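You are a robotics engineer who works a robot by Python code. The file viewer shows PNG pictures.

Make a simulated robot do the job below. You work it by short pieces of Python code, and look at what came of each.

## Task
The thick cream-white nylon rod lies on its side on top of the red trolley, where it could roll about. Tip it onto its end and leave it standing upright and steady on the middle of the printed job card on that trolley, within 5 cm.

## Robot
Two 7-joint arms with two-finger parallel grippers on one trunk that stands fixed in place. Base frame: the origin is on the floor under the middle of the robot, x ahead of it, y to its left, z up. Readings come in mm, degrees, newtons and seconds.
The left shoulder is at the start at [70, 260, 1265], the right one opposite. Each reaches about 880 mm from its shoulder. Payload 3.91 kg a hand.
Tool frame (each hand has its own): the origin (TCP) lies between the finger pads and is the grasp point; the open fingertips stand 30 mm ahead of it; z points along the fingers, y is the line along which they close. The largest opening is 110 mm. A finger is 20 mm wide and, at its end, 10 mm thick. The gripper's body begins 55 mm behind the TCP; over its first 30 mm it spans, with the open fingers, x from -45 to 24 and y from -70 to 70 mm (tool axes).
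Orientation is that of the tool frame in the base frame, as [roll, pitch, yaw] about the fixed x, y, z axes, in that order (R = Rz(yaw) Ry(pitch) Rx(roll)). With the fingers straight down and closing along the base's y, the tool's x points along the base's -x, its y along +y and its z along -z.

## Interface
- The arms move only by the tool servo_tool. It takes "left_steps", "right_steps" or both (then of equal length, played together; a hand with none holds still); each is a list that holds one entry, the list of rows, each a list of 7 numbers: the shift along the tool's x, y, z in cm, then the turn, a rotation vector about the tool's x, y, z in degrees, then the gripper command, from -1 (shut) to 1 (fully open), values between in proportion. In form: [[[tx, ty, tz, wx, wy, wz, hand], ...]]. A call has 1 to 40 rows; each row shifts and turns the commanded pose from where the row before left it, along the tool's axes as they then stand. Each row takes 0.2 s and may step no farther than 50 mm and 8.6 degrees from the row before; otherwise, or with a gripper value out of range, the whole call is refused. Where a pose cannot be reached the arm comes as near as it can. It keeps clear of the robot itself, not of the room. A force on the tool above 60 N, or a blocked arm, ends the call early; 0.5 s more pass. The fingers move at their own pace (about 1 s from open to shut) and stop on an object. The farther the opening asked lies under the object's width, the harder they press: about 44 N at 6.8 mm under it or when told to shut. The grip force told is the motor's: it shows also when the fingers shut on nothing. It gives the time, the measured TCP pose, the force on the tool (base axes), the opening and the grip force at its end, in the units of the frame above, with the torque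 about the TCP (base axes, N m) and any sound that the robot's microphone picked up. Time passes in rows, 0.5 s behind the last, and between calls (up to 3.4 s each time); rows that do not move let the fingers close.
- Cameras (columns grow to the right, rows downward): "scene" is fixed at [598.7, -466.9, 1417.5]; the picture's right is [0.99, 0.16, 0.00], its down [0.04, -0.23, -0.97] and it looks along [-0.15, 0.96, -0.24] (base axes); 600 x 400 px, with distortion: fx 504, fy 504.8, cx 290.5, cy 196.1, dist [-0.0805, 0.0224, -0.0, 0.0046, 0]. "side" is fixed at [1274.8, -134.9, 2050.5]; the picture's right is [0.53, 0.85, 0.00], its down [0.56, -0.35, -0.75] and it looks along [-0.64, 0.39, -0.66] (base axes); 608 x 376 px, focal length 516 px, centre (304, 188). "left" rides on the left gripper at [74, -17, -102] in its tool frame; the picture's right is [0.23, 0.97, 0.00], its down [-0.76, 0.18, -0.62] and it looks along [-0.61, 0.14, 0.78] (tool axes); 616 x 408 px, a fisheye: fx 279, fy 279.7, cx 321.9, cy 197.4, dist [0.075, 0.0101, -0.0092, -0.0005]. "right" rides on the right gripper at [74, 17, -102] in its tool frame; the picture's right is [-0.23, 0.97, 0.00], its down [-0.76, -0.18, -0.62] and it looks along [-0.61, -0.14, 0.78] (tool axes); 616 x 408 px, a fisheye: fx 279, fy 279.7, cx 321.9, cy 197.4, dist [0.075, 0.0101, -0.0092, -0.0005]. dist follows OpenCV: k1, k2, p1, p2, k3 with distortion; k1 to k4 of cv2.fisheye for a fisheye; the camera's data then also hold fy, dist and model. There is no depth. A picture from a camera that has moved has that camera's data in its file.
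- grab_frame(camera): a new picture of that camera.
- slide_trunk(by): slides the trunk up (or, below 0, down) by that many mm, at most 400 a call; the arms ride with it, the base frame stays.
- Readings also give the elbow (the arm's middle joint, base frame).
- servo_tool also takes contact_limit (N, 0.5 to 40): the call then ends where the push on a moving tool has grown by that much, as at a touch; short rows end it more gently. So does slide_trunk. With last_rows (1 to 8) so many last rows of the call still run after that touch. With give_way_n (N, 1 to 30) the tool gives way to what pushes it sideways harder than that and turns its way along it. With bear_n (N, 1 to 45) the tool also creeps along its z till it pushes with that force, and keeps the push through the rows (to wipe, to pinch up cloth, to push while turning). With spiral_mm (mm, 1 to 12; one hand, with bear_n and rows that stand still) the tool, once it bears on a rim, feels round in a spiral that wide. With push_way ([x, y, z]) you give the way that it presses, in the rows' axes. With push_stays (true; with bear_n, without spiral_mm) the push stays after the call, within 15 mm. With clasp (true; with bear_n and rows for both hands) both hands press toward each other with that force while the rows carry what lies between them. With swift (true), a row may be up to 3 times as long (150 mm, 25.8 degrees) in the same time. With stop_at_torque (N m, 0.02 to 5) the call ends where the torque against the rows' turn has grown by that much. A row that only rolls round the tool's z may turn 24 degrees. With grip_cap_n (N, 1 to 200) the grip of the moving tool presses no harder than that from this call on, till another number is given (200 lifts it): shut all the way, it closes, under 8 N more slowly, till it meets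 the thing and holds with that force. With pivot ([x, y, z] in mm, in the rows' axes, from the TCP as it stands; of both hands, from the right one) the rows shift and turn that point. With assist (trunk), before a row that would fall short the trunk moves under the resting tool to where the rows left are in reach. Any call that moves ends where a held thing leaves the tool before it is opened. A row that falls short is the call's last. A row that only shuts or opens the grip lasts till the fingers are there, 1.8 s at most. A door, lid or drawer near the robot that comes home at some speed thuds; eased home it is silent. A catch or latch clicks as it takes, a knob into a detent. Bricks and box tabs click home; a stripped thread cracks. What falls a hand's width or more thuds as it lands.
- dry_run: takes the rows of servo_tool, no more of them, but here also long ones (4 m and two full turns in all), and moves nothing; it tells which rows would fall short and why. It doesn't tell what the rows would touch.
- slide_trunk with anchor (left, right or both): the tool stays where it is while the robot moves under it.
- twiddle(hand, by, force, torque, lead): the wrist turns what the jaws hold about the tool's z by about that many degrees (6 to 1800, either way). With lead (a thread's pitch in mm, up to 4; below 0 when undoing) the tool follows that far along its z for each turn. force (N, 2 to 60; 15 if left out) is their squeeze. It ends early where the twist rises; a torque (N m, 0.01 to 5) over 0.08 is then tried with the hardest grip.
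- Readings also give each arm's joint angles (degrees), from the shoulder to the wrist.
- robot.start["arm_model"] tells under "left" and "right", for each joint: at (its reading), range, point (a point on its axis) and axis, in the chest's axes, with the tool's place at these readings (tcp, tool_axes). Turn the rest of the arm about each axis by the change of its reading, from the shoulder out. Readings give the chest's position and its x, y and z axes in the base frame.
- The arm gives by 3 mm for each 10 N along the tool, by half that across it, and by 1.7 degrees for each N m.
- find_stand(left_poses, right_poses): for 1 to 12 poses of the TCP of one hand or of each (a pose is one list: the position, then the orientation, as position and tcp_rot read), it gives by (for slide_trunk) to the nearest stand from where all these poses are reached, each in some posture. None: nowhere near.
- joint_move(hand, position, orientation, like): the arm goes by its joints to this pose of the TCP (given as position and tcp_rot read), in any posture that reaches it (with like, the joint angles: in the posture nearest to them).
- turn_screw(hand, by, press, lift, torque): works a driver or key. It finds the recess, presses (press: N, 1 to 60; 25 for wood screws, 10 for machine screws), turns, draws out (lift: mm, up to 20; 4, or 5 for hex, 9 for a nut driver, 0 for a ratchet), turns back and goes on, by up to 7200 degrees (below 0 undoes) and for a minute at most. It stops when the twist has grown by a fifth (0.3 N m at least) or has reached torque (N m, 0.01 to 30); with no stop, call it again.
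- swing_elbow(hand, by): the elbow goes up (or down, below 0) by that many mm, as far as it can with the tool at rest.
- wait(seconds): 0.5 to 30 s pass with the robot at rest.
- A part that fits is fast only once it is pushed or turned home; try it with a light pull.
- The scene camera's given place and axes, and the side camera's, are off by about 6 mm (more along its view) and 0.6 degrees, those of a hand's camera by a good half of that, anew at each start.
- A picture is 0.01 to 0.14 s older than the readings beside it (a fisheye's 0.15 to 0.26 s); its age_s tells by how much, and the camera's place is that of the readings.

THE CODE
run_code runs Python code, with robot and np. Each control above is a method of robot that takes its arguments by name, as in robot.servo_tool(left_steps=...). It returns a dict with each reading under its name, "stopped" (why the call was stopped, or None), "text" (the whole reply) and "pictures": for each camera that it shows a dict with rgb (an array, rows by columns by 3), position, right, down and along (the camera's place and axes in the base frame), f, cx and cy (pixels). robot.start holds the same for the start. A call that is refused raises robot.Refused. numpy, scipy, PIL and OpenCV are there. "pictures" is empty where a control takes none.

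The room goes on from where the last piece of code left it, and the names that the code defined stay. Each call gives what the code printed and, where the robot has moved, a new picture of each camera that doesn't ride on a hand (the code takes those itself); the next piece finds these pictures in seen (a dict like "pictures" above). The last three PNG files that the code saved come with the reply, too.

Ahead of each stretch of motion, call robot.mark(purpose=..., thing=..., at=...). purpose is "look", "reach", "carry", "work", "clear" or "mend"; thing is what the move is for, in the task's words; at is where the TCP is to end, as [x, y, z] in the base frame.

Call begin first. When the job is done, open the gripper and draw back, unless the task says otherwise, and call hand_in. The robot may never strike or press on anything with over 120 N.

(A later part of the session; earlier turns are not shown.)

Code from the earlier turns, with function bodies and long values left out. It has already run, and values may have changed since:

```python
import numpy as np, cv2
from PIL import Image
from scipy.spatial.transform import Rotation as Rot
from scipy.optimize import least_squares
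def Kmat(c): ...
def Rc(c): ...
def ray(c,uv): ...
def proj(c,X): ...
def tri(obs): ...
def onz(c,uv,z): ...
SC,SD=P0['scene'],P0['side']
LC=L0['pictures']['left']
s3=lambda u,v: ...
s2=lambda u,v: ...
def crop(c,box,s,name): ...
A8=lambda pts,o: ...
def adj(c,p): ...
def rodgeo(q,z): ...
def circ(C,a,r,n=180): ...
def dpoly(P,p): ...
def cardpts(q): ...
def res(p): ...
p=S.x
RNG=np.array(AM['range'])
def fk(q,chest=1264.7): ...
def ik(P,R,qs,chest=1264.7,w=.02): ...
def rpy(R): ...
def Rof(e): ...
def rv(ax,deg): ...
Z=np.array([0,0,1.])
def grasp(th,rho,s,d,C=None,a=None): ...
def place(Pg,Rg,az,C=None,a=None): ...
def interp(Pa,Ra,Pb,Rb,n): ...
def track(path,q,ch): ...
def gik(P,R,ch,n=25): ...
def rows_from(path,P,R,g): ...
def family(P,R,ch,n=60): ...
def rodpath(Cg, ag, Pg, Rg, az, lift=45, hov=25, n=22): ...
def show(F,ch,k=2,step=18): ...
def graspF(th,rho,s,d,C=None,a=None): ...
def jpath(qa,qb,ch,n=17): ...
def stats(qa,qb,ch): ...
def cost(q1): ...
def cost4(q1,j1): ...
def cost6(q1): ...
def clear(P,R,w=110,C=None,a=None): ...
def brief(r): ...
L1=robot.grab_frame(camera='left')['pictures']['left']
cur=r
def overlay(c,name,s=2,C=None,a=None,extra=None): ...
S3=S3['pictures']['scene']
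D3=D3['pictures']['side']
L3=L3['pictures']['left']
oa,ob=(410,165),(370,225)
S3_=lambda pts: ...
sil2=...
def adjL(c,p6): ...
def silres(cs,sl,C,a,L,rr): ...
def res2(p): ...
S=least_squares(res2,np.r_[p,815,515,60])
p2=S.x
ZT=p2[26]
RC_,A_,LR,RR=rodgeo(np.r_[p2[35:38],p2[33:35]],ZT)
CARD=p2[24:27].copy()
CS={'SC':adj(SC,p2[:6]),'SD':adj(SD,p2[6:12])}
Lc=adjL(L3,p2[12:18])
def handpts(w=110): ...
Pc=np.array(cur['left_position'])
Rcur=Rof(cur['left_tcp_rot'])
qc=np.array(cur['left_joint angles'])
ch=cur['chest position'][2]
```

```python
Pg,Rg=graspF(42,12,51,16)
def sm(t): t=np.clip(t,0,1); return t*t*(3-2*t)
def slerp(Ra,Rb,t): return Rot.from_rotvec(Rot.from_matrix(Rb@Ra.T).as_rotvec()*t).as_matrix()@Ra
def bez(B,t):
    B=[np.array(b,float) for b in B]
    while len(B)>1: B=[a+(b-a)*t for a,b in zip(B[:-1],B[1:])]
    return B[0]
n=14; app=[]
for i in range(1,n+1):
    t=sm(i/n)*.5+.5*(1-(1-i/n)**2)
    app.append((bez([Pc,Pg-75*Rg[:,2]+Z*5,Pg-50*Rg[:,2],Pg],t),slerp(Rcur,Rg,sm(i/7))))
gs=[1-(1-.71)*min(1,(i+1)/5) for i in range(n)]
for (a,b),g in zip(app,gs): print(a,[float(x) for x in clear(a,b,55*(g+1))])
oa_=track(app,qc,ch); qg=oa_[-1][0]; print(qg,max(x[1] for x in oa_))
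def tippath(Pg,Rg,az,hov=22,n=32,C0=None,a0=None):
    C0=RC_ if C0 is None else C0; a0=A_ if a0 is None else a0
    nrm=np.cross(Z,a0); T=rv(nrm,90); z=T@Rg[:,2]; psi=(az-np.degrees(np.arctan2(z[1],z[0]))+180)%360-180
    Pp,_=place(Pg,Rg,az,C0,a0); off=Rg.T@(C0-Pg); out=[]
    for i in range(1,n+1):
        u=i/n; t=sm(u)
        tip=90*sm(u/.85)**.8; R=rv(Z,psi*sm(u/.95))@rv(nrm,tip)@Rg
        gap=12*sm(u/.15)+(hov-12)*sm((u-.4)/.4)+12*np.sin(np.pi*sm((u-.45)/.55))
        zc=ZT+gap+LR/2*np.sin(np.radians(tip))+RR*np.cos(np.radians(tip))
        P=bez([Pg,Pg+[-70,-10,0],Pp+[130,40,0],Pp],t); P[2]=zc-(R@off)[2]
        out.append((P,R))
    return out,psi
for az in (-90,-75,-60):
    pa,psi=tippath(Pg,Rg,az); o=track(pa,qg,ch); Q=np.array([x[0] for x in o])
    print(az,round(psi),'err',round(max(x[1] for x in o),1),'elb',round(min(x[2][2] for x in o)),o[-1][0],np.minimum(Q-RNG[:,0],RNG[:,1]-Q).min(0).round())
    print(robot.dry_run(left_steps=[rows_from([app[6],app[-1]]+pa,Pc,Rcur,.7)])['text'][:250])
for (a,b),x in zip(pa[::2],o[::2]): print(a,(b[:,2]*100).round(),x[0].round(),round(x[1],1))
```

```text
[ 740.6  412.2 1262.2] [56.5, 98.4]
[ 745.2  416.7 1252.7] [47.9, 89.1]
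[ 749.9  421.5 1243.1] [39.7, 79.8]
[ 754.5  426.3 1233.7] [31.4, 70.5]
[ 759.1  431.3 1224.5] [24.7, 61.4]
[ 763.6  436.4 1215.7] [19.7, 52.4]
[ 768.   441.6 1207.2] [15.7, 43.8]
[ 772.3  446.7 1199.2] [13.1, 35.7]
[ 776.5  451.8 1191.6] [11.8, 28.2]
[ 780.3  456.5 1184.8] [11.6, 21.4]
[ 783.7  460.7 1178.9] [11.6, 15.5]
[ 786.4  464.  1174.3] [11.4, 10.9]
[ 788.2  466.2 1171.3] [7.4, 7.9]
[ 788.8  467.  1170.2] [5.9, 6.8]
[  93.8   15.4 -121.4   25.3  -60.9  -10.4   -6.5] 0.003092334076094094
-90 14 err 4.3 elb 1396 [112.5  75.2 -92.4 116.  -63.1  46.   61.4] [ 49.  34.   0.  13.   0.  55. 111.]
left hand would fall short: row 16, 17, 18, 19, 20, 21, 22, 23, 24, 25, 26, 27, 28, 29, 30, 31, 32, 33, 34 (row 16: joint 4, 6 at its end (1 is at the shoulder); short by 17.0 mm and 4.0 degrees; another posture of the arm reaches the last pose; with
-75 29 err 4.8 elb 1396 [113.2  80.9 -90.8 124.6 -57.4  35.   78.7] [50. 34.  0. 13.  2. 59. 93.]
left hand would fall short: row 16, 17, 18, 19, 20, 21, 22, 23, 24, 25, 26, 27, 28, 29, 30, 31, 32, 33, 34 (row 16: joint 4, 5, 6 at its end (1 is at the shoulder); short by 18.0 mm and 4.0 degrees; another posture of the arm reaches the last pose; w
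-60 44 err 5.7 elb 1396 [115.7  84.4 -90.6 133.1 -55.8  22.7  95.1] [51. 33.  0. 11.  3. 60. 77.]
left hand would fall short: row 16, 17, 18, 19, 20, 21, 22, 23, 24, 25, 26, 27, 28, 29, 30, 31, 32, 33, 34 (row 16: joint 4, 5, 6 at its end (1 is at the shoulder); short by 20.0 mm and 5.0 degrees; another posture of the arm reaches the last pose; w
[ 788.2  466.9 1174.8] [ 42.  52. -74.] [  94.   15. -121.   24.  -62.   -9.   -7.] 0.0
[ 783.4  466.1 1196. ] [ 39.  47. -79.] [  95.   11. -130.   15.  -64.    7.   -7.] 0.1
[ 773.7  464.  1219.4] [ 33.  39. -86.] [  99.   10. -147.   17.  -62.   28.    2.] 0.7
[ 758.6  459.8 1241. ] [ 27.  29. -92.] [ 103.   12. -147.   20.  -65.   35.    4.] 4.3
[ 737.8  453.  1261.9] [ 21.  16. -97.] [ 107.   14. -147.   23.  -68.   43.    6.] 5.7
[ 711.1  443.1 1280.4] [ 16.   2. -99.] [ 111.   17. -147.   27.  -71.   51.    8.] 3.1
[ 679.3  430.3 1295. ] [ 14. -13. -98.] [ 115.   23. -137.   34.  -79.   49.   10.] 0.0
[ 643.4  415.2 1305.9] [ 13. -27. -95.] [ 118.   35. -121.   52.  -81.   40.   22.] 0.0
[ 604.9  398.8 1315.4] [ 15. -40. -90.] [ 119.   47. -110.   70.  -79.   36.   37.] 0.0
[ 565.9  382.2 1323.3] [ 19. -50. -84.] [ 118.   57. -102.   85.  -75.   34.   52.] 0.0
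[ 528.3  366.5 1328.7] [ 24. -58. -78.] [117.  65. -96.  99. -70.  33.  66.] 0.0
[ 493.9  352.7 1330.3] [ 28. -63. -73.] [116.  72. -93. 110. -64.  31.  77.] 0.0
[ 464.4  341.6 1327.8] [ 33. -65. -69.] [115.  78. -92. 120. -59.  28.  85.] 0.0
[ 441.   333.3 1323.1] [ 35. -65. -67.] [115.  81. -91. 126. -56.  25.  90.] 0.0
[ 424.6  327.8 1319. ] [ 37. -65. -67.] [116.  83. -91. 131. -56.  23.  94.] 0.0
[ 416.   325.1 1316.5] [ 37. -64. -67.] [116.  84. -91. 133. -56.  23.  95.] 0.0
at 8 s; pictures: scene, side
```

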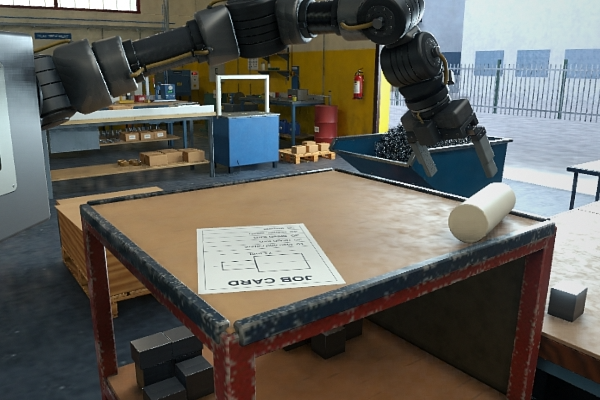

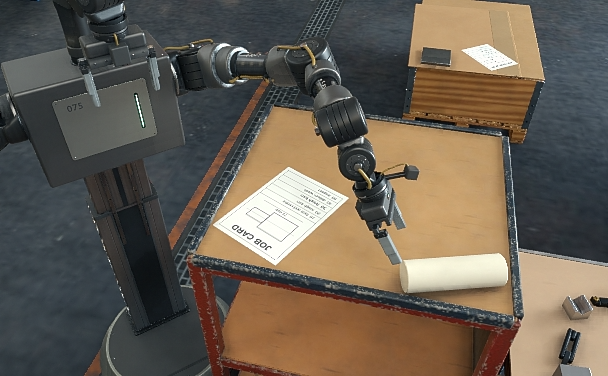

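```python
def tippath(Pg,Rg,az,hov=22,n=34,k=.4,t0=.08,t1=.9,y1=.9,pull=(-150,-30,0),C0=None,a0=None):
    C0=RC_ if C0 is None else C0; a0=A_ if a0 is None else a0
    nrm=np.cross(Z,a0); T=rv(nrm,90); z=T@Rg[:,2]; psi=(az-np.degrees(np.arctan2(z[1],z[0]))+180)%360-180
    Pp,_=place(Pg,Rg,az,C0,a0); off=Rg.T@(C0-Pg); out=[]
    for i in range(1,n+1):
        u=i/n; t=(1-k)*sm(u)+k*(1-(1-u)**2)
        tip=90*sm((u-t0)/(t1-t0)); R=rv(Z,psi*sm(u/y1))@rv(nrm,tip)@Rg
        gap=16*(1-(1-min(1,u/.1))**2)+(hov-16)*sm((u-.4)/.4)+14*np.sin(np.pi*sm((u-.3)/.7))
        zc=ZT+gap+LR/2*np.sin(np.radians(tip))+RR*np.cos(np.radians(tip))
        P=bez([Pg,Pg+pull,Pp+[110,45,0],Pp],t*sm(u/.12)); P[2]=zc-(R@off)[2]
        out.append((P,R))
    return out,psi
for az in (-85,-70):
  for kw in (dict(),dict(k=.6,t0=.12,t1=.95),dict(k=.3,t0=.03,t1=.85,y1=.7),dict(k=.5,t0=.05,t1=.9,y1=.6,pull=(-150,10,0))):
    pa,psi=tippath(Pg,Rg,az,**kw); o=track(pa,qg,ch); Q=np.array([x[0] for x in o])
    print(az,kw,round(psi),'err',round(max(x[1] for x in o),1),'elb',round(min(x[2][2] for x in o)),o[-1][0],np.minimum(Q-RNG[:,0],RNG[:,1]-Q).min(0).round())
    print('    ',robot.dry_run(left_steps=[rows_from([app[3],app[6],app[9],app[-1]]+pa,Pc,Rcur,.7)])['text'][:250])
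```

```text
-85 {} 19 err 0.0 elb 1402 [116.7  77.3 -96.8 118.9 -59.2  42.7  67.6] [ 44.  39.  26.  25.   0.  71. 104.]
     every row is in reach
-85 {'k': 0.6, 't0': 0.12, 't1': 0.95} 19 err 0.0 elb 1403 [ 119.3   77.2 -100.1  119.   -58.2   42.8   67.8] [ 42.  39.  26.  25.   0.  72. 104.]
     every row is in reach
-85 {'k': 0.3, 't0': 0.03, 't1': 0.85, 'y1': 0.7} 19 err 0.0 elb 1401 [114.7  77.3 -94.3 118.9 -60.   42.6  67.5] [ 46.  39.  26.  25.   0.  71. 105.]
     every row is in reach
-85 {'k': 0.5, 't0': 0.05, 't1': 0.9, 'y1': 0.6, 'pull': (-150, 10, 0)} 19 err 0.0 elb 1402 [117.8  77.3 -98.1 118.9 -58.8  42.8  67.7] [ 44.  39.  26.  25.   0.  71. 104.]
     every row is in reach
-70 {} 34 err 0.0 elb 1401 [119.9  82.3 -97.5 127.4 -55.2  31.1  84.2] [44. 39. 26. 17.  0. 81. 88.]
     every row is in reach
-70 {'k': 0.6, 't0': 0.12, 't1': 0.95} 34 err 0.0 elb 1403 [ 123.6   82.2 -101.8  127.4  -54.4   31.1   84.3] [40. 39. 26. 17.  0. 83. 88.]
     every row is in reach
-70 {'k': 0.3, 't0': 0.03, 't1': 0.85, 'y1': 0.7} 34 err 0.0 elb 1401 [117.5  82.4 -94.8 127.4 -55.7  31.1  84.2] [46. 39. 26. 17.  0. 82. 88.]
     every row is in reach
-70 {'k': 0.5, 't0': 0.05, 't1': 0.9, 'y1': 0.6, 'pull': (-150, 10, 0)} 34 err 0.0 elb 1401 [ 122.4   82.3 -100.5  127.4  -54.7   31.1   84.2] [42. 39. 26. 17.  0. 83. 88.]
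     every row is in reach
at 8 s; pictures: scene, side
```

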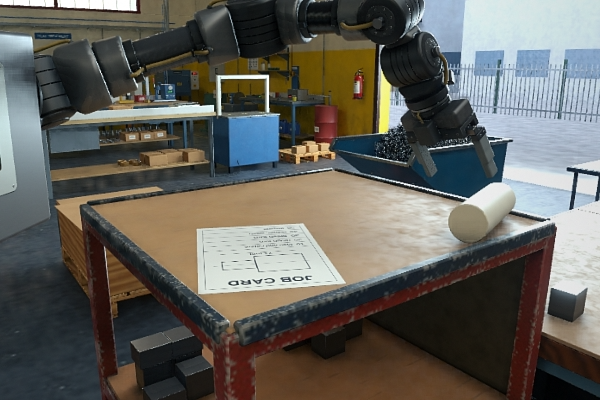

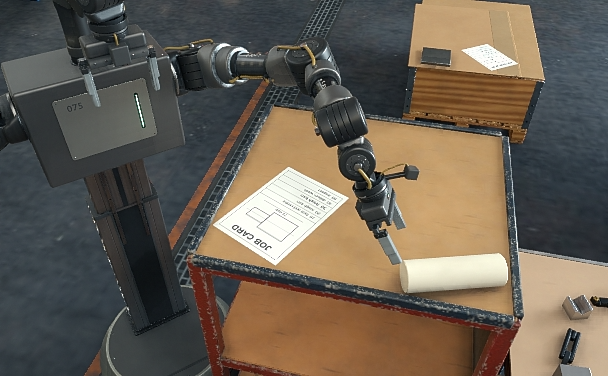

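```python
robot.mark(purpose='reach',thing='nylon rod',at=[float(x) for x in Pg])
cur=robot.servo_tool(left_steps=[rows_from(app[:9],Pc,Rcur,gs[:9])]); brief(cur); print(app[8][0],rpy(app[8][1]))
L4=robot.grab_frame(camera='left')['pictures']['left']; Lc=adjL(L4,p2[12:18])
Pm=np.array(cur['left_position']); Rm=Rof(cur['left_tcp_rot']); w=cur['left_width']
ft=np.array([[x,sg*w/2,z] for x in(-10,10) for sg in(-1,1) for z in (30,20,10,0)])@Rm.T+Pm
overlay(Lc,'l4.png',2,extra=np.vstack([ft]+[circ(RC_+A_*u,A_,RR,40) for u in(-51,0)]))
```

```text
stopped None
t 10.6
left_position [776.2, 449.7, 1191.8]
left_tcp_rot [164.2, -40.6, 74.3]
left_contact_force [-1.3, 0.6, 0.8]
left_torque [-0.02, -0.01, -0.01]
left_width 93.7
left_finger_force 0.0
left_joint angles [98.5, 18.2, -120.8, 37.1, -65.4, -13.6, -0.4]
left_elbow [436.2, 355.6, 1421.2]
chest position [0.3, 1.0, 1385.6]
[ 776.5  451.8 1191.6] [164.  -40.9  74.7]
at 11 s; pictures: scene, side, l4.png
```

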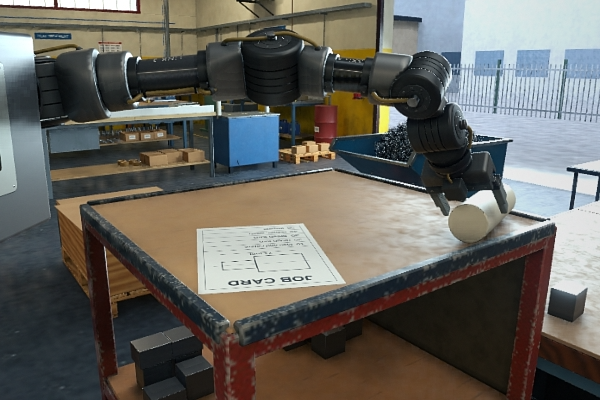

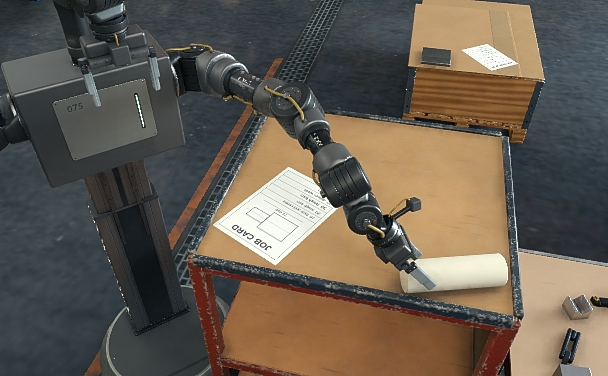

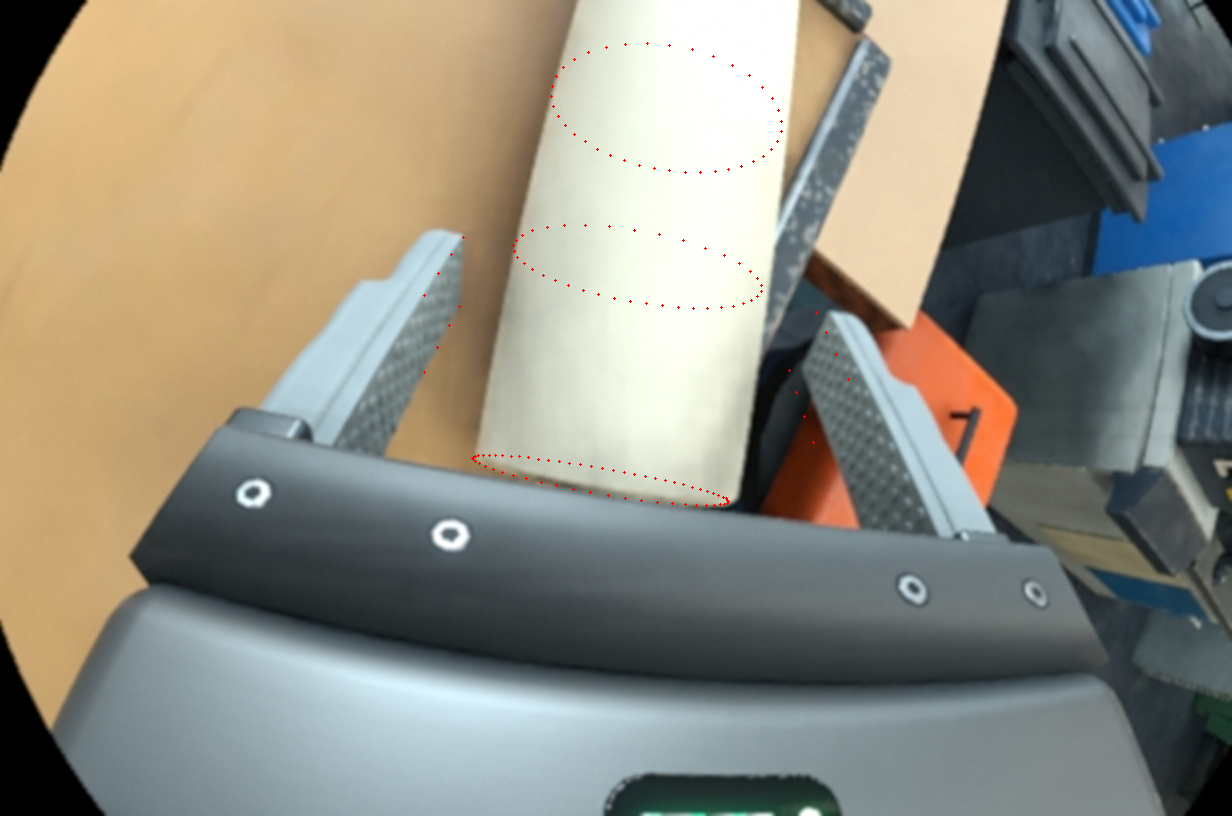

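```python
def pose(r): return np.array(r['left_position']),Rof(r['left_tcp_rot'])
Pm,Rm=pose(cur)
cur=robot.servo_tool(left_steps=[rows_from(interp(Pm,Rm,Pg,Rg,5),Pm,Rm,.71)],contact_limit=6); brief(cur)
Pm,Rm=pose(cur); print(Pm-Pg)
if cur['stopped'] is None and np.linalg.norm(Pm-Pg)<4:
    cur=robot.servo_tool(left_steps=[[[0,0,0,0,0,0,-1]]]); brief(cur)
L5=robot.grab_frame(camera='left')['pictures']['left']
overlay(adjL(L5,p2[12:18]),'l5.png',2,extra=np.vstack([circ(RC_+A_*u,A_,RR,40) for u in(-51,0)]))
```

```text
stopped None
t 12.5
left_position [789.3, 469.1, 1172.2]
left_tcp_rot [164.1, -41.0, 75.1]
left_contact_force [0.4, 0.0, -1.0]
left_torque [0.01, 0.0, -0.02]
left_width 93.7
left_finger_force 0.0
left_joint angles [93.9, 14.6, -123.0, 23.7, -60.9, -8.9, -6.3]
left_elbow [443.6, 329.7, 1393.1]
chest position [0.3, 1.1, 1385.6]
[0.5 2.1 2. ]
stopped None
t 13.6
left_position [789.8, 469.1, 1171.8]
left_tcp_rot [164.2, -41.0, 75.0]
left_contact_force [0.9, 0.3, 1.6]
left_torque [0.11, -0.07, 0.0]
left_width 71.0
left_finger_force 43.7
left_joint angles [93.6, 14.1, -123.2, 22.5, -60.8, -8.3, -6.8]
left_elbow [446.4, 325.8, 1390.1]
chest position [0.2, 1.1, 1385.6]
at 14 s; pictures: scene, side, l5.png
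```

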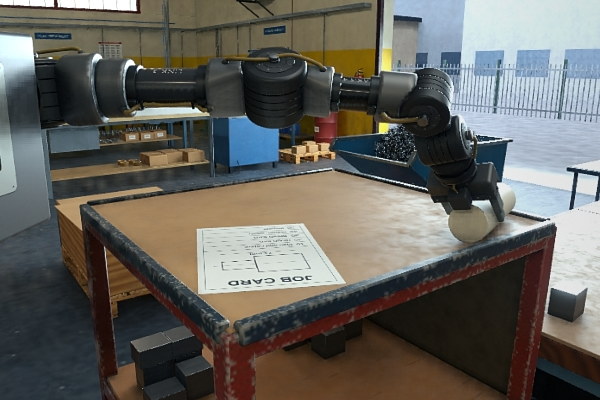

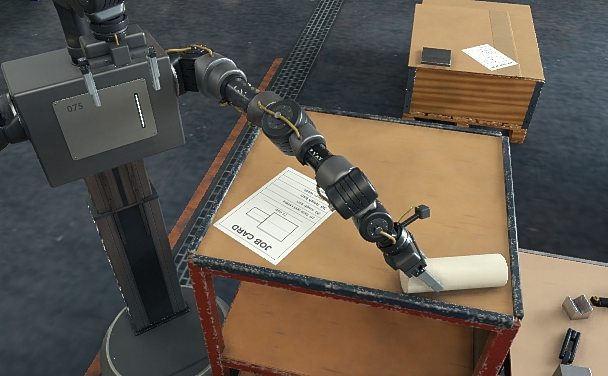

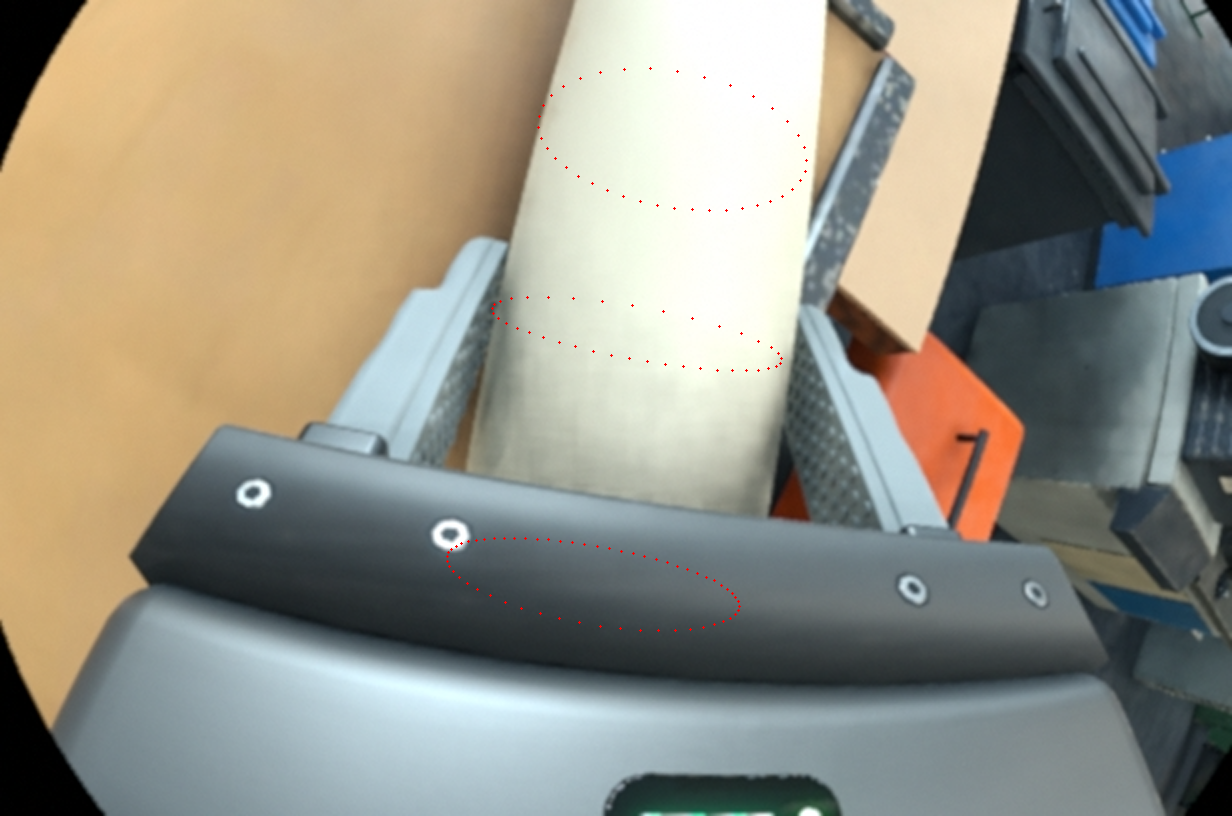

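```python
Pg2,Rg2=pose(cur); qc=np.array(cur['left_joint angles'])
pa,psi=tippath(Pg2,Rg2,-82,n=36,k=.3,t0=.03,t1=.85,y1=.7)
offC=Rg2.T@(RC_-Pg2); offA=Rg2.T@A_
e0=np.array([709.8,329.5,0]); nin=np.array([-.714,.700,0])
def rodpts(P,R):
    C=P+R@offC; a=R@offA; return np.vstack([circ(C+a*u,a,RR,48) for u in np.linspace(-LR/2,LR/2,12)])
worst=[]
for P_,R_ in pa:
    X=rodpts(P_,R_); din=(X-e0)@nin; over=X[din<2]
    worst.append((X[:,2].min()-ZT, (over[:,2].min()-ZT) if len(over) else 99))
print(np.array(worst).T.round())
rows=rows_from(pa,Pg2,Rg2,-1); A=np.array(rows); print(np.linalg.norm(A[:,:3],axis=1).max(),np.linalg.norm(A[:,3:6],axis=1).max())
d=robot.dry_run(left_steps=[rows])['text']; print(d)
if d.startswith('every') and min(w[1] for w in worst)>13:
    robot.mark(purpose='carry',thing='nylon rod',at=[float(x) for x in pa[-1][0]-Z*22])
    cur=robot.servo_tool(left_steps=[rows]); print(cur['text']); print(pa[-1][0],rpy(pa[-1][1]))
    L6=robot.grab_frame(camera='left')['pictures']['left']; Pm,Rm=pose(cur)
    overlay(adjL(L6,p2[12:18]),'l6.png',2,C=Pm+Rm@offC,a=Rm@offA)
```

```text
[[ 8. 13. 16. 16. 16. 16. 16. 16. 16. 16. 16. 16. 17. 18. 19. 21. 23. 25. 27. 29. 31. 33. 34. 34. 34. 34. 33. 31. 30. 28. 26. 25. 24. 23. 22. 22.]
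 [18. 27. 46. 99. 99. 99. 99. 99. 99. 99. 99. 99. 99. 99. 99. 99. 99. 99. 99. 99. 99. 99. 99. 99. 99. 99. 99. 99. 99. 99. 99. 99. 99. 99. 99. 99.]]
1.809137223184227 4.740555078911137
every row is in reach
t: 21.9
left_position: [418.7, 328.7, 1311.8]
left_tcp_rot: [-179.5, 47.7, 98.7]
left_contact_force: [1.0, 0.2, -9.4]
left_torque: [0.22, 0.07, 0.02]
left_width: 70.7
left_finger_force: 41.7
left_joint angles: [123.7, 78.5, -104.8, 121.1, -56.1, 40.4, 71.7]
left_elbow: [162.4, 623.2, 1436.2]
right_position: [315.6, 28.4, 1529.7]
right_tcp_rot: [-179.9, 0.0, 180.0]
right_contact_force: [0.4, -0.5, -0.2]
right_torque: [0.02, 0.01, -0.02]
right_width: 109.7
right_finger_force: 0.0
right_joint angles: [167.4, -1.8, -110.7, 93.8, -48.7, 75.1, -158.9]
right_elbow: [166.3, -221.3, 1751.2]
left joints allow a turn about the tool's z of: [240.0, -100.0]
trunk travel left (down, up): [-895.0, 45.0]
chest position: [-0.1, 0.1, 1383.6]
chest axes: [[1.0, 0.0, -0.0008], [0.0, 1.0, -0.0008], [0.0008, 0.0008, 1.0]]
[ 419.2  327.8 1313.8] [-179.4   47.8   98.8]
at 22 s; pictures: scene, side, l6.png
```

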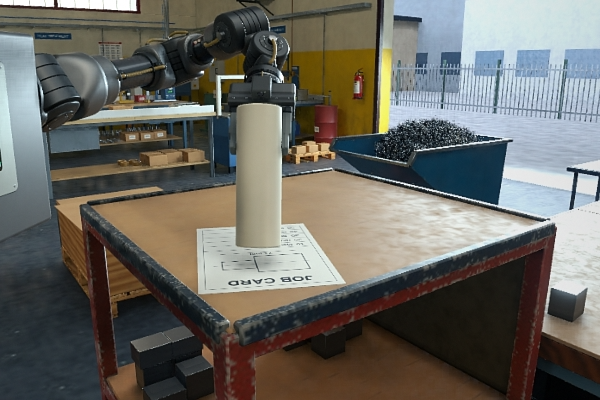

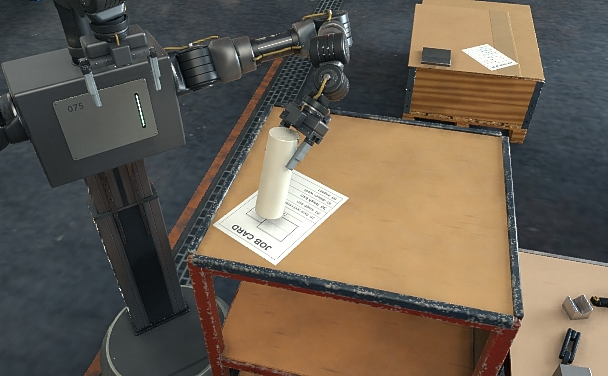

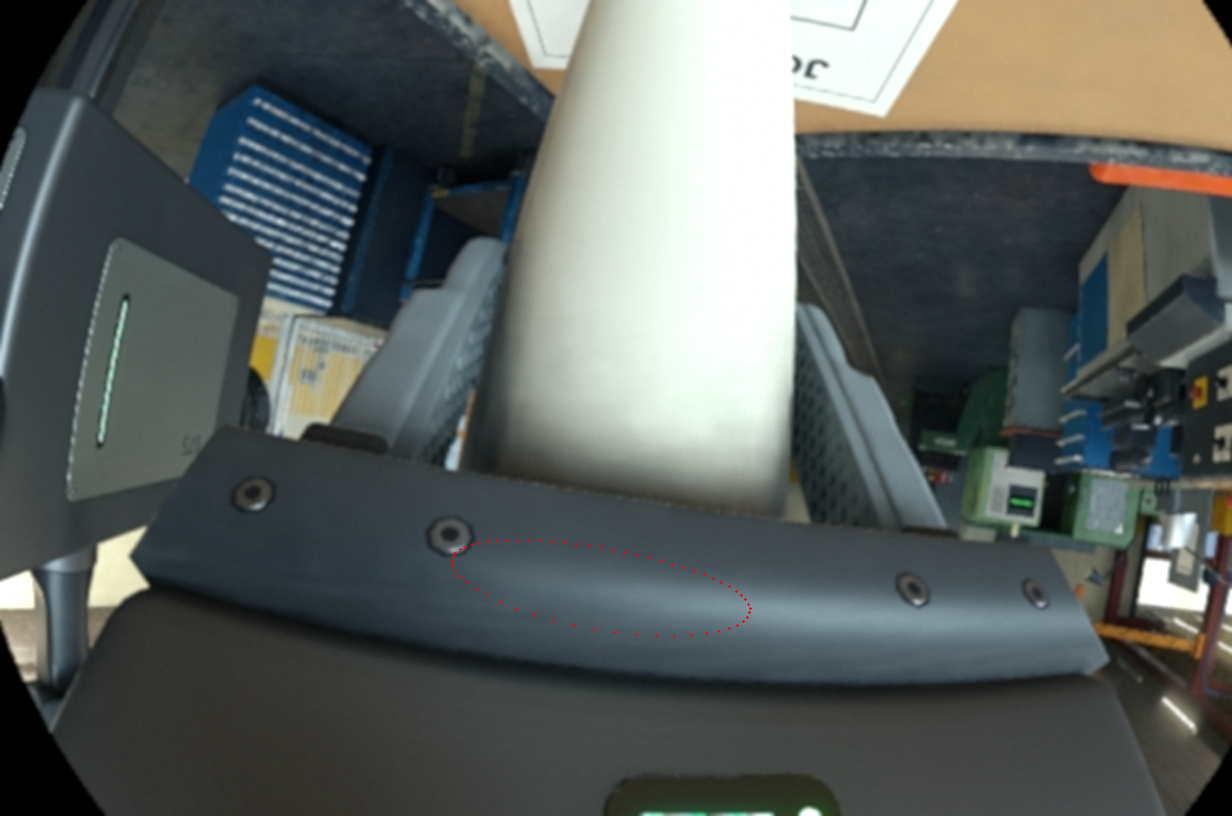

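```python
S6=robot.grab_frame(camera='scene')['pictures']['scene']; D6=robot.grab_frame(camera='side')['pictures']['side']
crop(S6,(205,90,315,260),8,'a.png'); crop(D6,(235,110,335,235),8,'b.png')
Image.fromarray(L6['rgb']).resize((616*2,408*2),Image.BICUBIC).save('l6.png')
```

```text
at 22 s; pictures: a.png, b.png, l6.png
```

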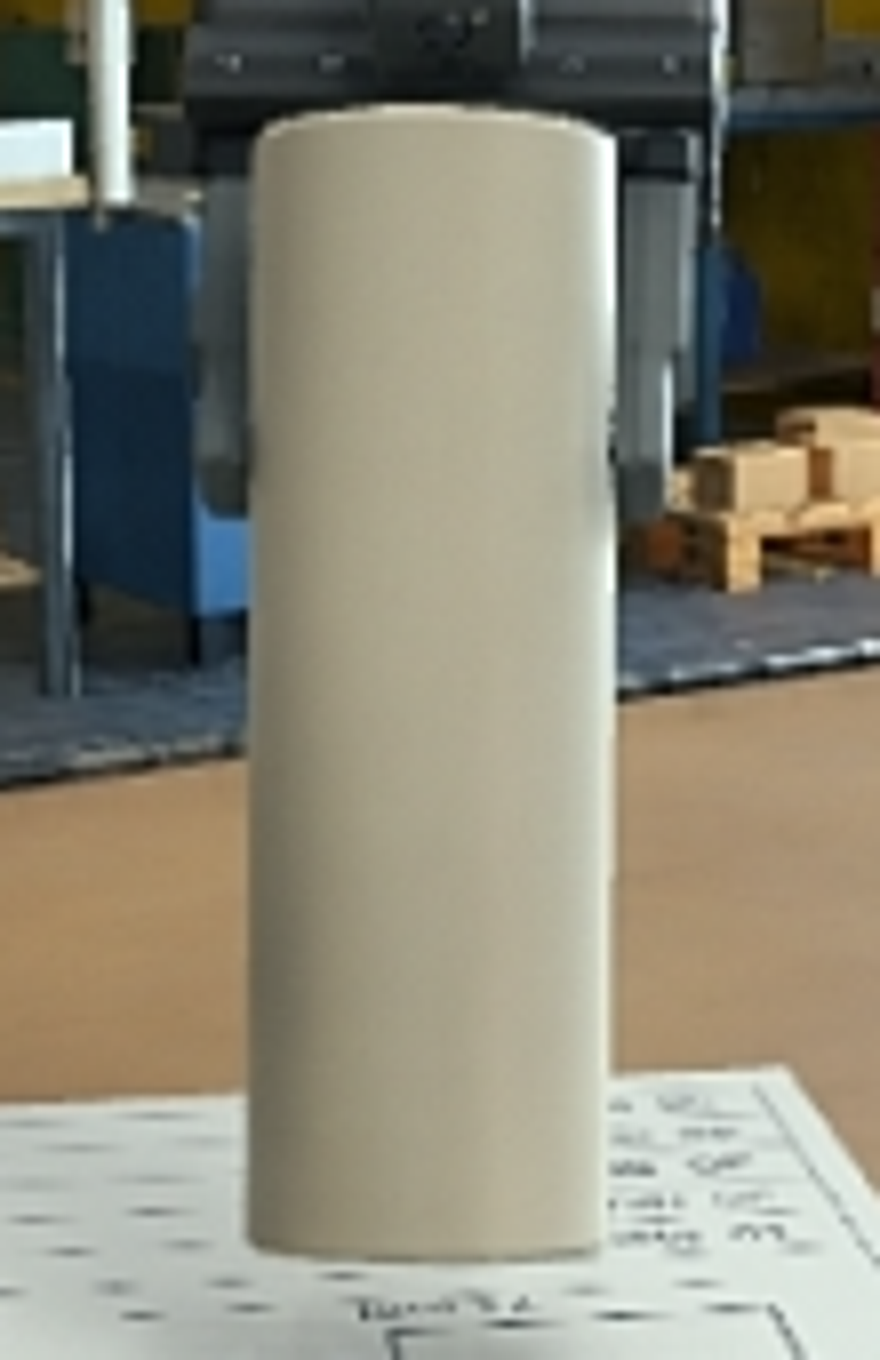

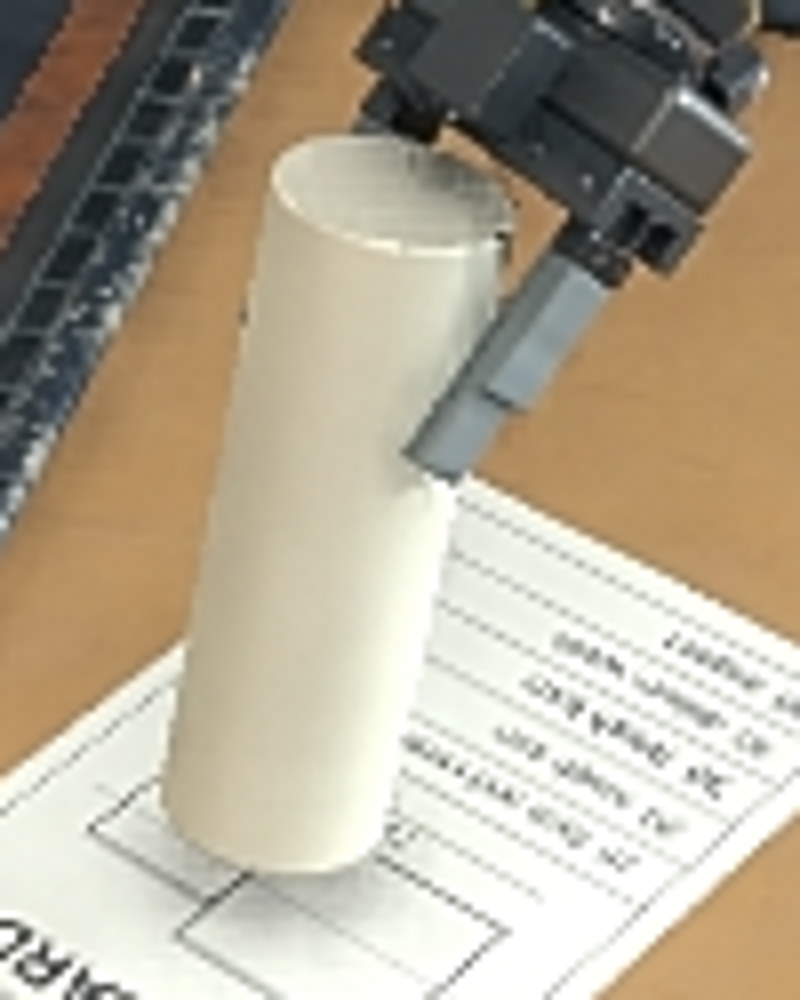

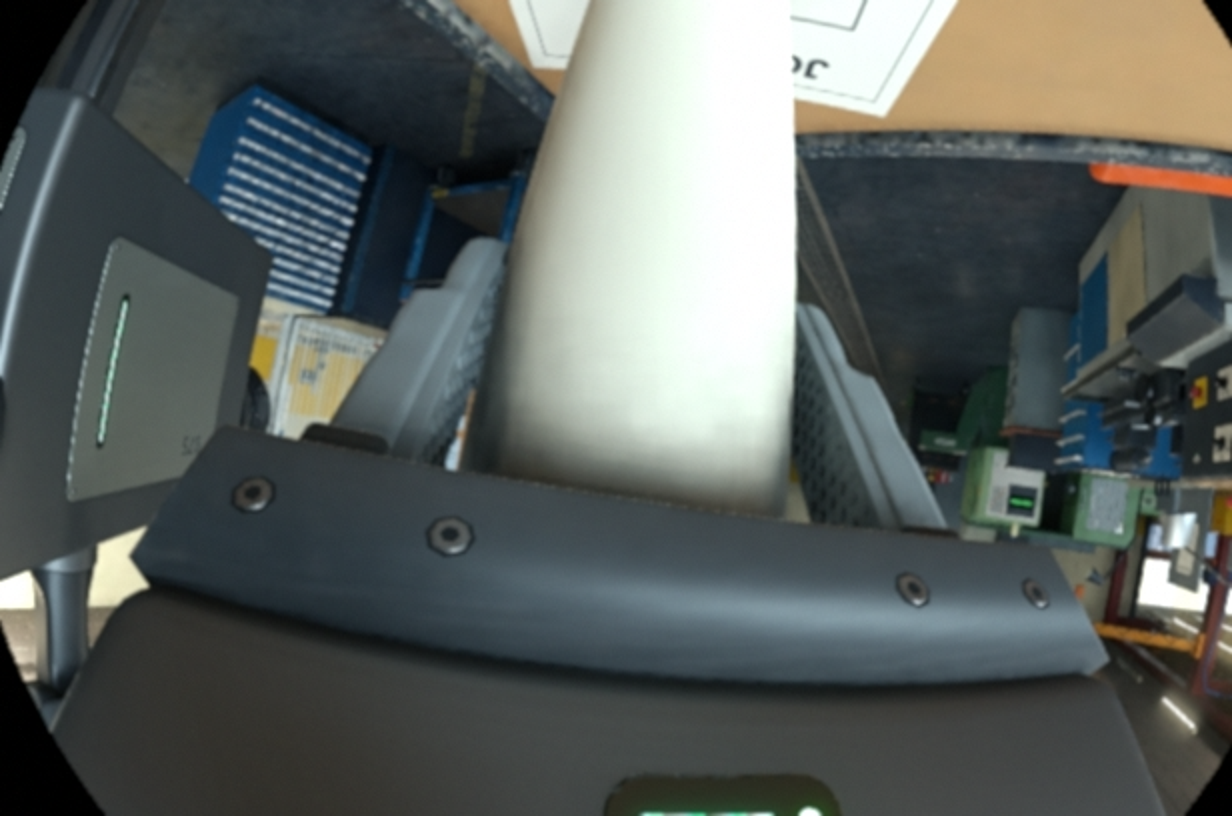

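```python
oa,ob=(205,90),(235,110)
sil3={'SC':dict(near=A8([(275,122),(340,106),(430,101),(520,108),(595,126)],oa),side=A8([(252,170),(248,600),(246,900),(246,1200),(617,170),(617,600),(612,900),(605,1200)],oa),far=A8([(275,1253),(420,1261),(580,1258)],oa)),
'SD':dict(near=A8([(275,170),(305,142),(360,134),(430,147),(490,180),(512,215),(470,248),(410,251),(340,235),(290,205)],ob),side=A8([(266,220),(225,430),(190,620),(163,780),(497,290),(450,520),(420,660),(393,790)],ob),far=A8([(175,830),(220,860),(290,873),(350,860),(380,830)],ob)),
'L':dict(near=[],far=[],side=[s2(*u) for u in[(588,8),(563,80),(530,180),(506,260),(791,110),(795,200),(796,290)]])}
cs={'SC':CS['SC'],'SD':CS['SD'],'L':adjL(L6,p2[12:18])}
Pm,Rm=pose(cur)
def ax(q): a=np.array([q[3],q[4],-1.]); return a/np.linalg.norm(a)
for keys in (('SC','SD'),('SC','SD','L')):
    S=least_squares(lambda q:np.array(silres(cs,{k:sil3[k] for k in keys},q[:3],ax(q),LR,RR)),np.r_[Pm+Rm@offC+[0,-10,0],0.02,-.2],loss='soft_l1')
    Cn,an=S.x[:3],ax(S.x); print(Cn,np.degrees(np.arctan(S.x[3:])),'tilt',np.degrees(np.arccos(-an[2])),'rms',np.sqrt((S.fun**2).mean()))
    print(' in tool',Rm.T@(Cn-Pm),(Rm.T@an)*100,' was',offC,offA*100,' lowest',(circ(Cn+an*LR/2,an,RR)[:,2].min()-ZT).round(1))
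# where the axis crosses the finger's centre line, and palm clearance
c_,a_=Rm.T@(Cn-Pm),Rm.T@an; print('cross',c_-a_*c_[0]/a_[0],'palm',clear(Pm,Rm,71,Cn,an), 'top rim z_tool',((circ(Cn-an*LR/2,an,RR)-Pm)@Rm)[:,2].min())
print('COM from torque',np.array(cur['left_torque'])[[1,0]]*[1,-1]/9.5*1000,(Cn-Pm)[:2])
```

```text
[ 422.9  299.  1256.2] [  2.1 -14.6] tilt 14.709245920470368 rms 0.536336714881161
 in tool [21.   0.2 59.6] [54.5  0.5 83.9]  was [34.9  0.1 49.8] [74.1  0.7 67.1]  lowest 18.4
[ 422.7  299.4 1256. ] [  2.1 -14.6] tilt 14.72472560276523 rms 0.6429864897792755
 in tool [21.3  0.  59.4] [54.4  0.5 83.9]  was [34.9  0.1 49.8] [74.1  0.7 67.1]  lowest 18.2
cross [ 0.  -0.2 26.5] palm (np.float64(-0.1), np.float64(160.7)) top rim z_tool -51.46658909751676
COM from torque [  7.4 -23.2] [  4.  -29.3]
at 22 s; pictures: none, as the robot has not moved
```

```python
offC,offA=Rm.T@(Cn-Pm),Rm.T@an
axr=np.cross(an,-Z); ang=np.degrees(np.arcsin(np.linalg.norm(axr)))
Rf=rv(axr,ang)@Rm; Cf=np.r_[CARD[:2],ZT+LR/2]
path=[]
for i in range(1,8):
    t=sm(i/7); R_=rv(axr,ang*t)@Rm; C_=Cn+(Cf-Cn)*t; C_[2]=Cn[2]+(Cf[2]+8-Cn[2])*(i/7)
    path.append((C_-R_@offC,R_))
for h in np.arange(6.4,-7,-1.6): path.append((Cf+Z*h-Rf@offC,Rf))
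print([round(float(rodpts(*x)[:,2].min()-ZT),1) for x in path])
rows=rows_from(path,Pm,Rm,-1); d=robot.dry_run(left_steps=[rows])['text']; print(d)
if d.startswith('every'):
    robot.mark(purpose='carry',thing='nylon rod',at=[float(x) for x in Cf-Rf@offC])
    cur=robot.servo_tool(left_steps=[rows],contact_limit=6); print(cur['text'][:600]); print(cur['stopped'],Cf-Rf@offC,rpy(Rf))
    S7=robot.grab_frame(camera='scene')['pictures']['scene']; D7=robot.grab_frame(camera='side')['pictures']['side']
    def ov2(c,cam,box,name,s=7):
        im=cv2.resize(c['rgb'][box[1]:box[3],box[0]:box[2]],None,fx=s,fy=s,interpolation=cv2.INTER_CUBIC).copy()
        X=np.vstack([circ(Cf+Z*LR/2,Z,RR,40),circ(Cf-Z*LR/2,Z,RR,40)])
        for u in proj(cam,X): cv2.circle(im,tuple(int(round((v-o+.5)*s-.5)) for v,o in zip(u,box[:2])),2,(255,0,0),-1)
        Image.fromarray(im).save(name)
    ov2(S7,CS['SC'],(190,90,350,300),'a.png',5); ov2(D7,CS['SD'],(205,110,355,270),'b.png',6)
```

```text
[16.1, 14.2, 12.8, 11.7, 10.8, 9.7, 8.0, 6.4, 4.8, 3.2, 1.6, 0.0, -1.6, -3.2, -4.8, -6.4]
every row is in reach
t: 25.3
left_position: [419.2, 329.7, 1295.8]
left_tcp_rot: [-179.5, 33.3, 98.4]
left_contact_force: [0.5, -0.2, -7.7]
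left_torque: [0.11, 0.03, 0.0]
left_width: 70.7
left_finger_force: 41.3
left_joint angles: [125.4, 71.3, -104.4, 122.8, -67.1, 34.7, 72.3]
left_elbow: [195.1, 608.0, 1466.5]
right_position: [315.8, 28.6, 1529.6]
right_tcp_rot: [-179.9, -0.1, 180.0]
right_contact_force: [0.4, -0.1, 0.2]
right_torque: [0.0, -0.04, 0.0]
right_width: 109.7
right_finger_force: 0.1
right_joint angles: [167.4, -1.8, -110.7, 93.7, -48.7, 75.1, -158.9]
right_elbow: [166.3, -221.3, 1751.2]
left joints a
stopped in row 15 (left hand): the force on the tool changed by as much as was asked; the commanded pose now lies on the row's line, as far along as the tool got [ 419.   328.8 1293.9] [-179.7   33.    98.6]
at 25 s; pictures: scene, side, a.png, b.png
```

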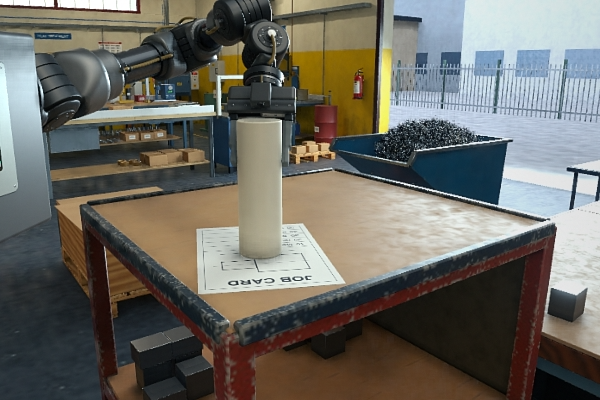

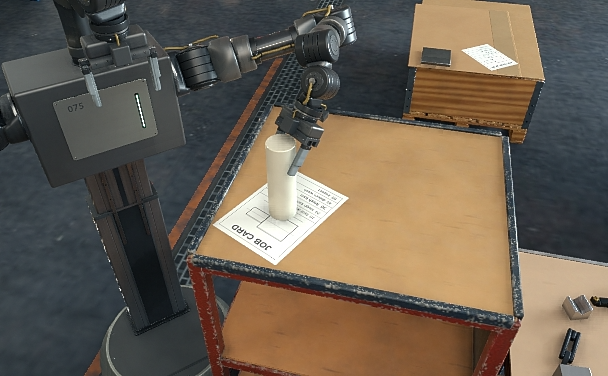

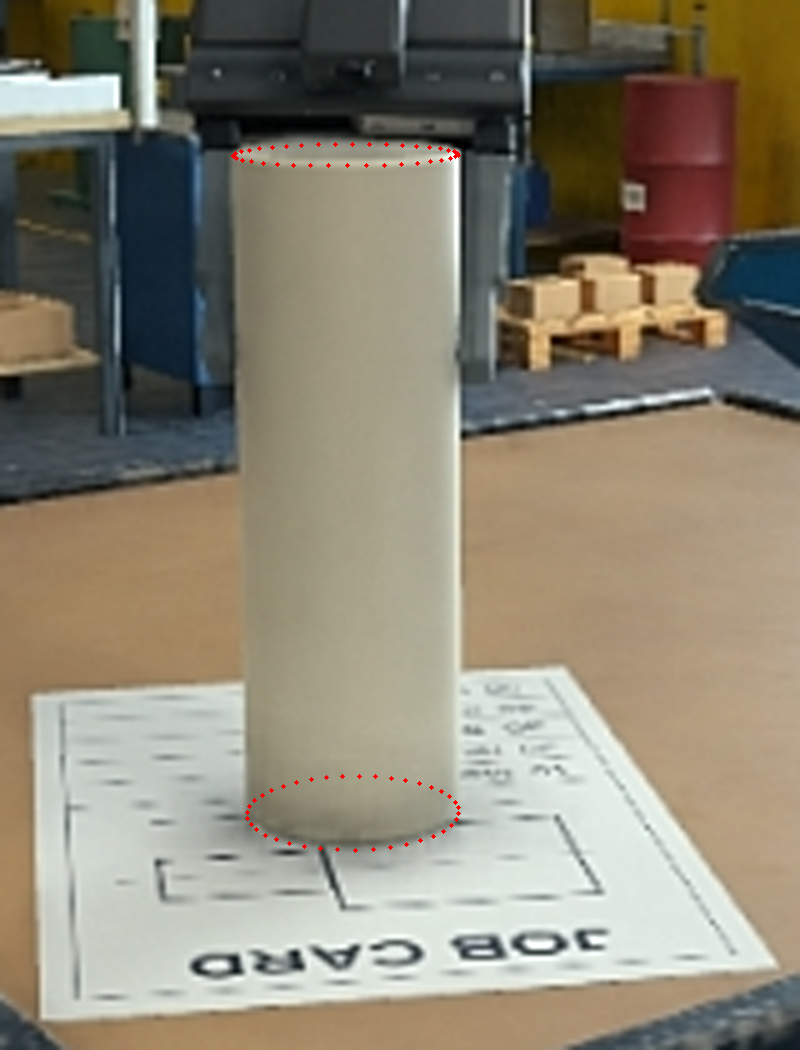

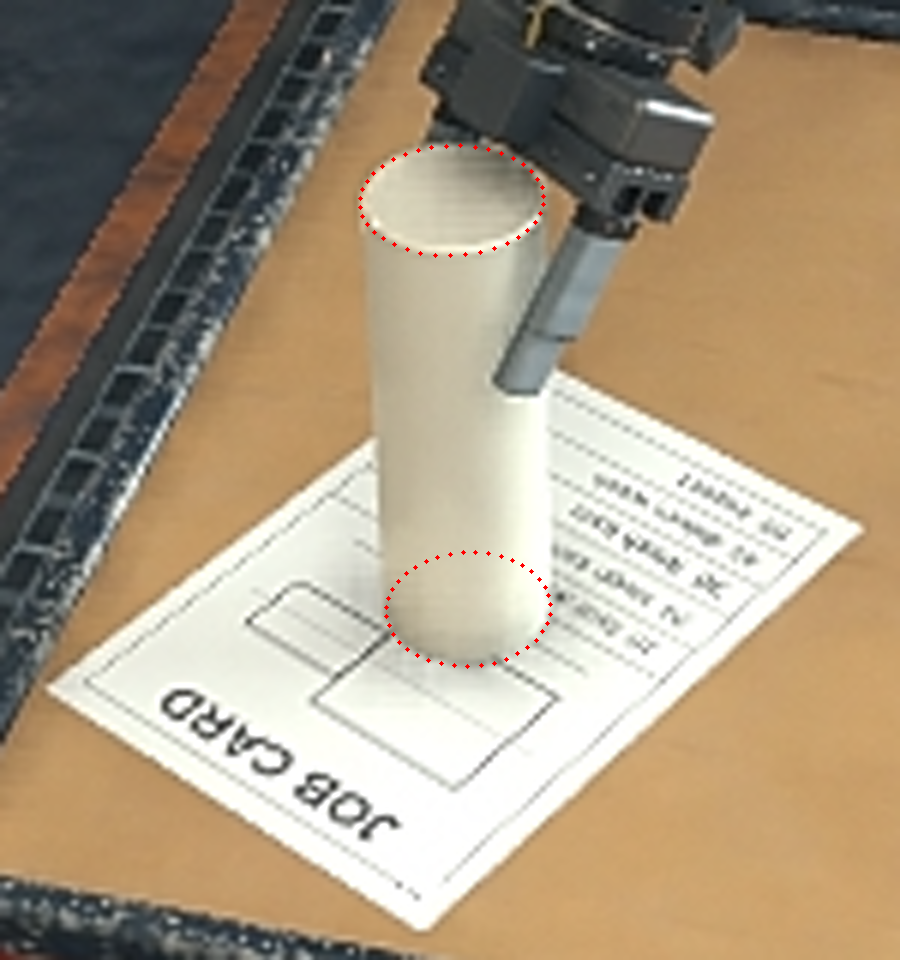

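```python
Pm,Rm=pose(cur); P1_=Pm-Z*1.6
back=[(P1_+(-Rm[:,2]*120+np.array([0,15,0]))*sm(i/8),Rm) for i in range(1,9)]
rows=rows_from([(P1_,Rm),(P1_,Rm),(P1_,Rm)]+back,Pm,Rm,[-1,-1,1]+[1]*8)
rows[1][:6]=[0]*6; rows[2][:6]=[0]*6
print([[float(v) for v in clear(a,b,110,Cf,-Z)] for a,b in back])
d=robot.dry_run(left_steps=[rows])['text']; print(d)
if d.startswith('every'):
    robot.mark(purpose='clear',thing='nylon rod',at=[float(x) for x in back[-1][0]])
    cur=robot.servo_tool(left_steps=[rows]); print(cur['text'])
    S8=robot.grab_frame(camera='scene')['pictures']['scene']; D8=robot.grab_frame(camera='side')['pictures']['side']
    ov2(S8,CS['SC'],(190,60,350,300),'a.png',5); ov2(D8,CS['SD'],(205,80,355,270),'b.png',6)
```

```text
[[9.9, 144.3], [18.9, 155.6], [20.7, 171.7], [26.1, 190.1], [34.4, 208.5], [46.7, 224.6], [58.0, 235.9], [62.5, 240.3]]
every row is in reach
t: 29.1
left_position: [410.6, 408.2, 1393.8]
left_tcp_rot: [-179.6, 33.1, 98.3]
left_contact_force: [-0.2, -0.4, 1.4]
left_torque: [0.01, 0.01, 0.0]
left_width: 109.5
left_finger_force: 0.2
left_joint angles: [151.4, 68.5, -121.1, 105.4, -84.7, 50.6, 51.9]
left_elbow: [159.6, 604.5, 1521.1]
right_position: [316.0, 26.9, 1530.3]
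right_tcp_rot: [-180.0, 0.0, 180.0]
right_contact_force: [0.0, 0.9, -0.2]
right_torque: [-0.02, 0.0, 0.02]
right_width: 109.7
right_finger_force: 0.1
right_joint angles: [167.5, -1.9, -110.8, 93.6, -48.7, 75.3, -159.0]
right_elbow: [162.9, -218.6, 1748.1]
left joints allow a turn about the tool's z of: [220.0, -120.0]
trunk travel left (down, up): [-895.0, 45.0]
chest position: [-0.3, -0.2, 1383.3]
chest axes: [[1.0, 0.0, -0.0002], [0.0, 1.0, -0.0002], [0.0002, 0.0002, 1.0]]
at 29 s; pictures: scene, side, a.png, b.png
```

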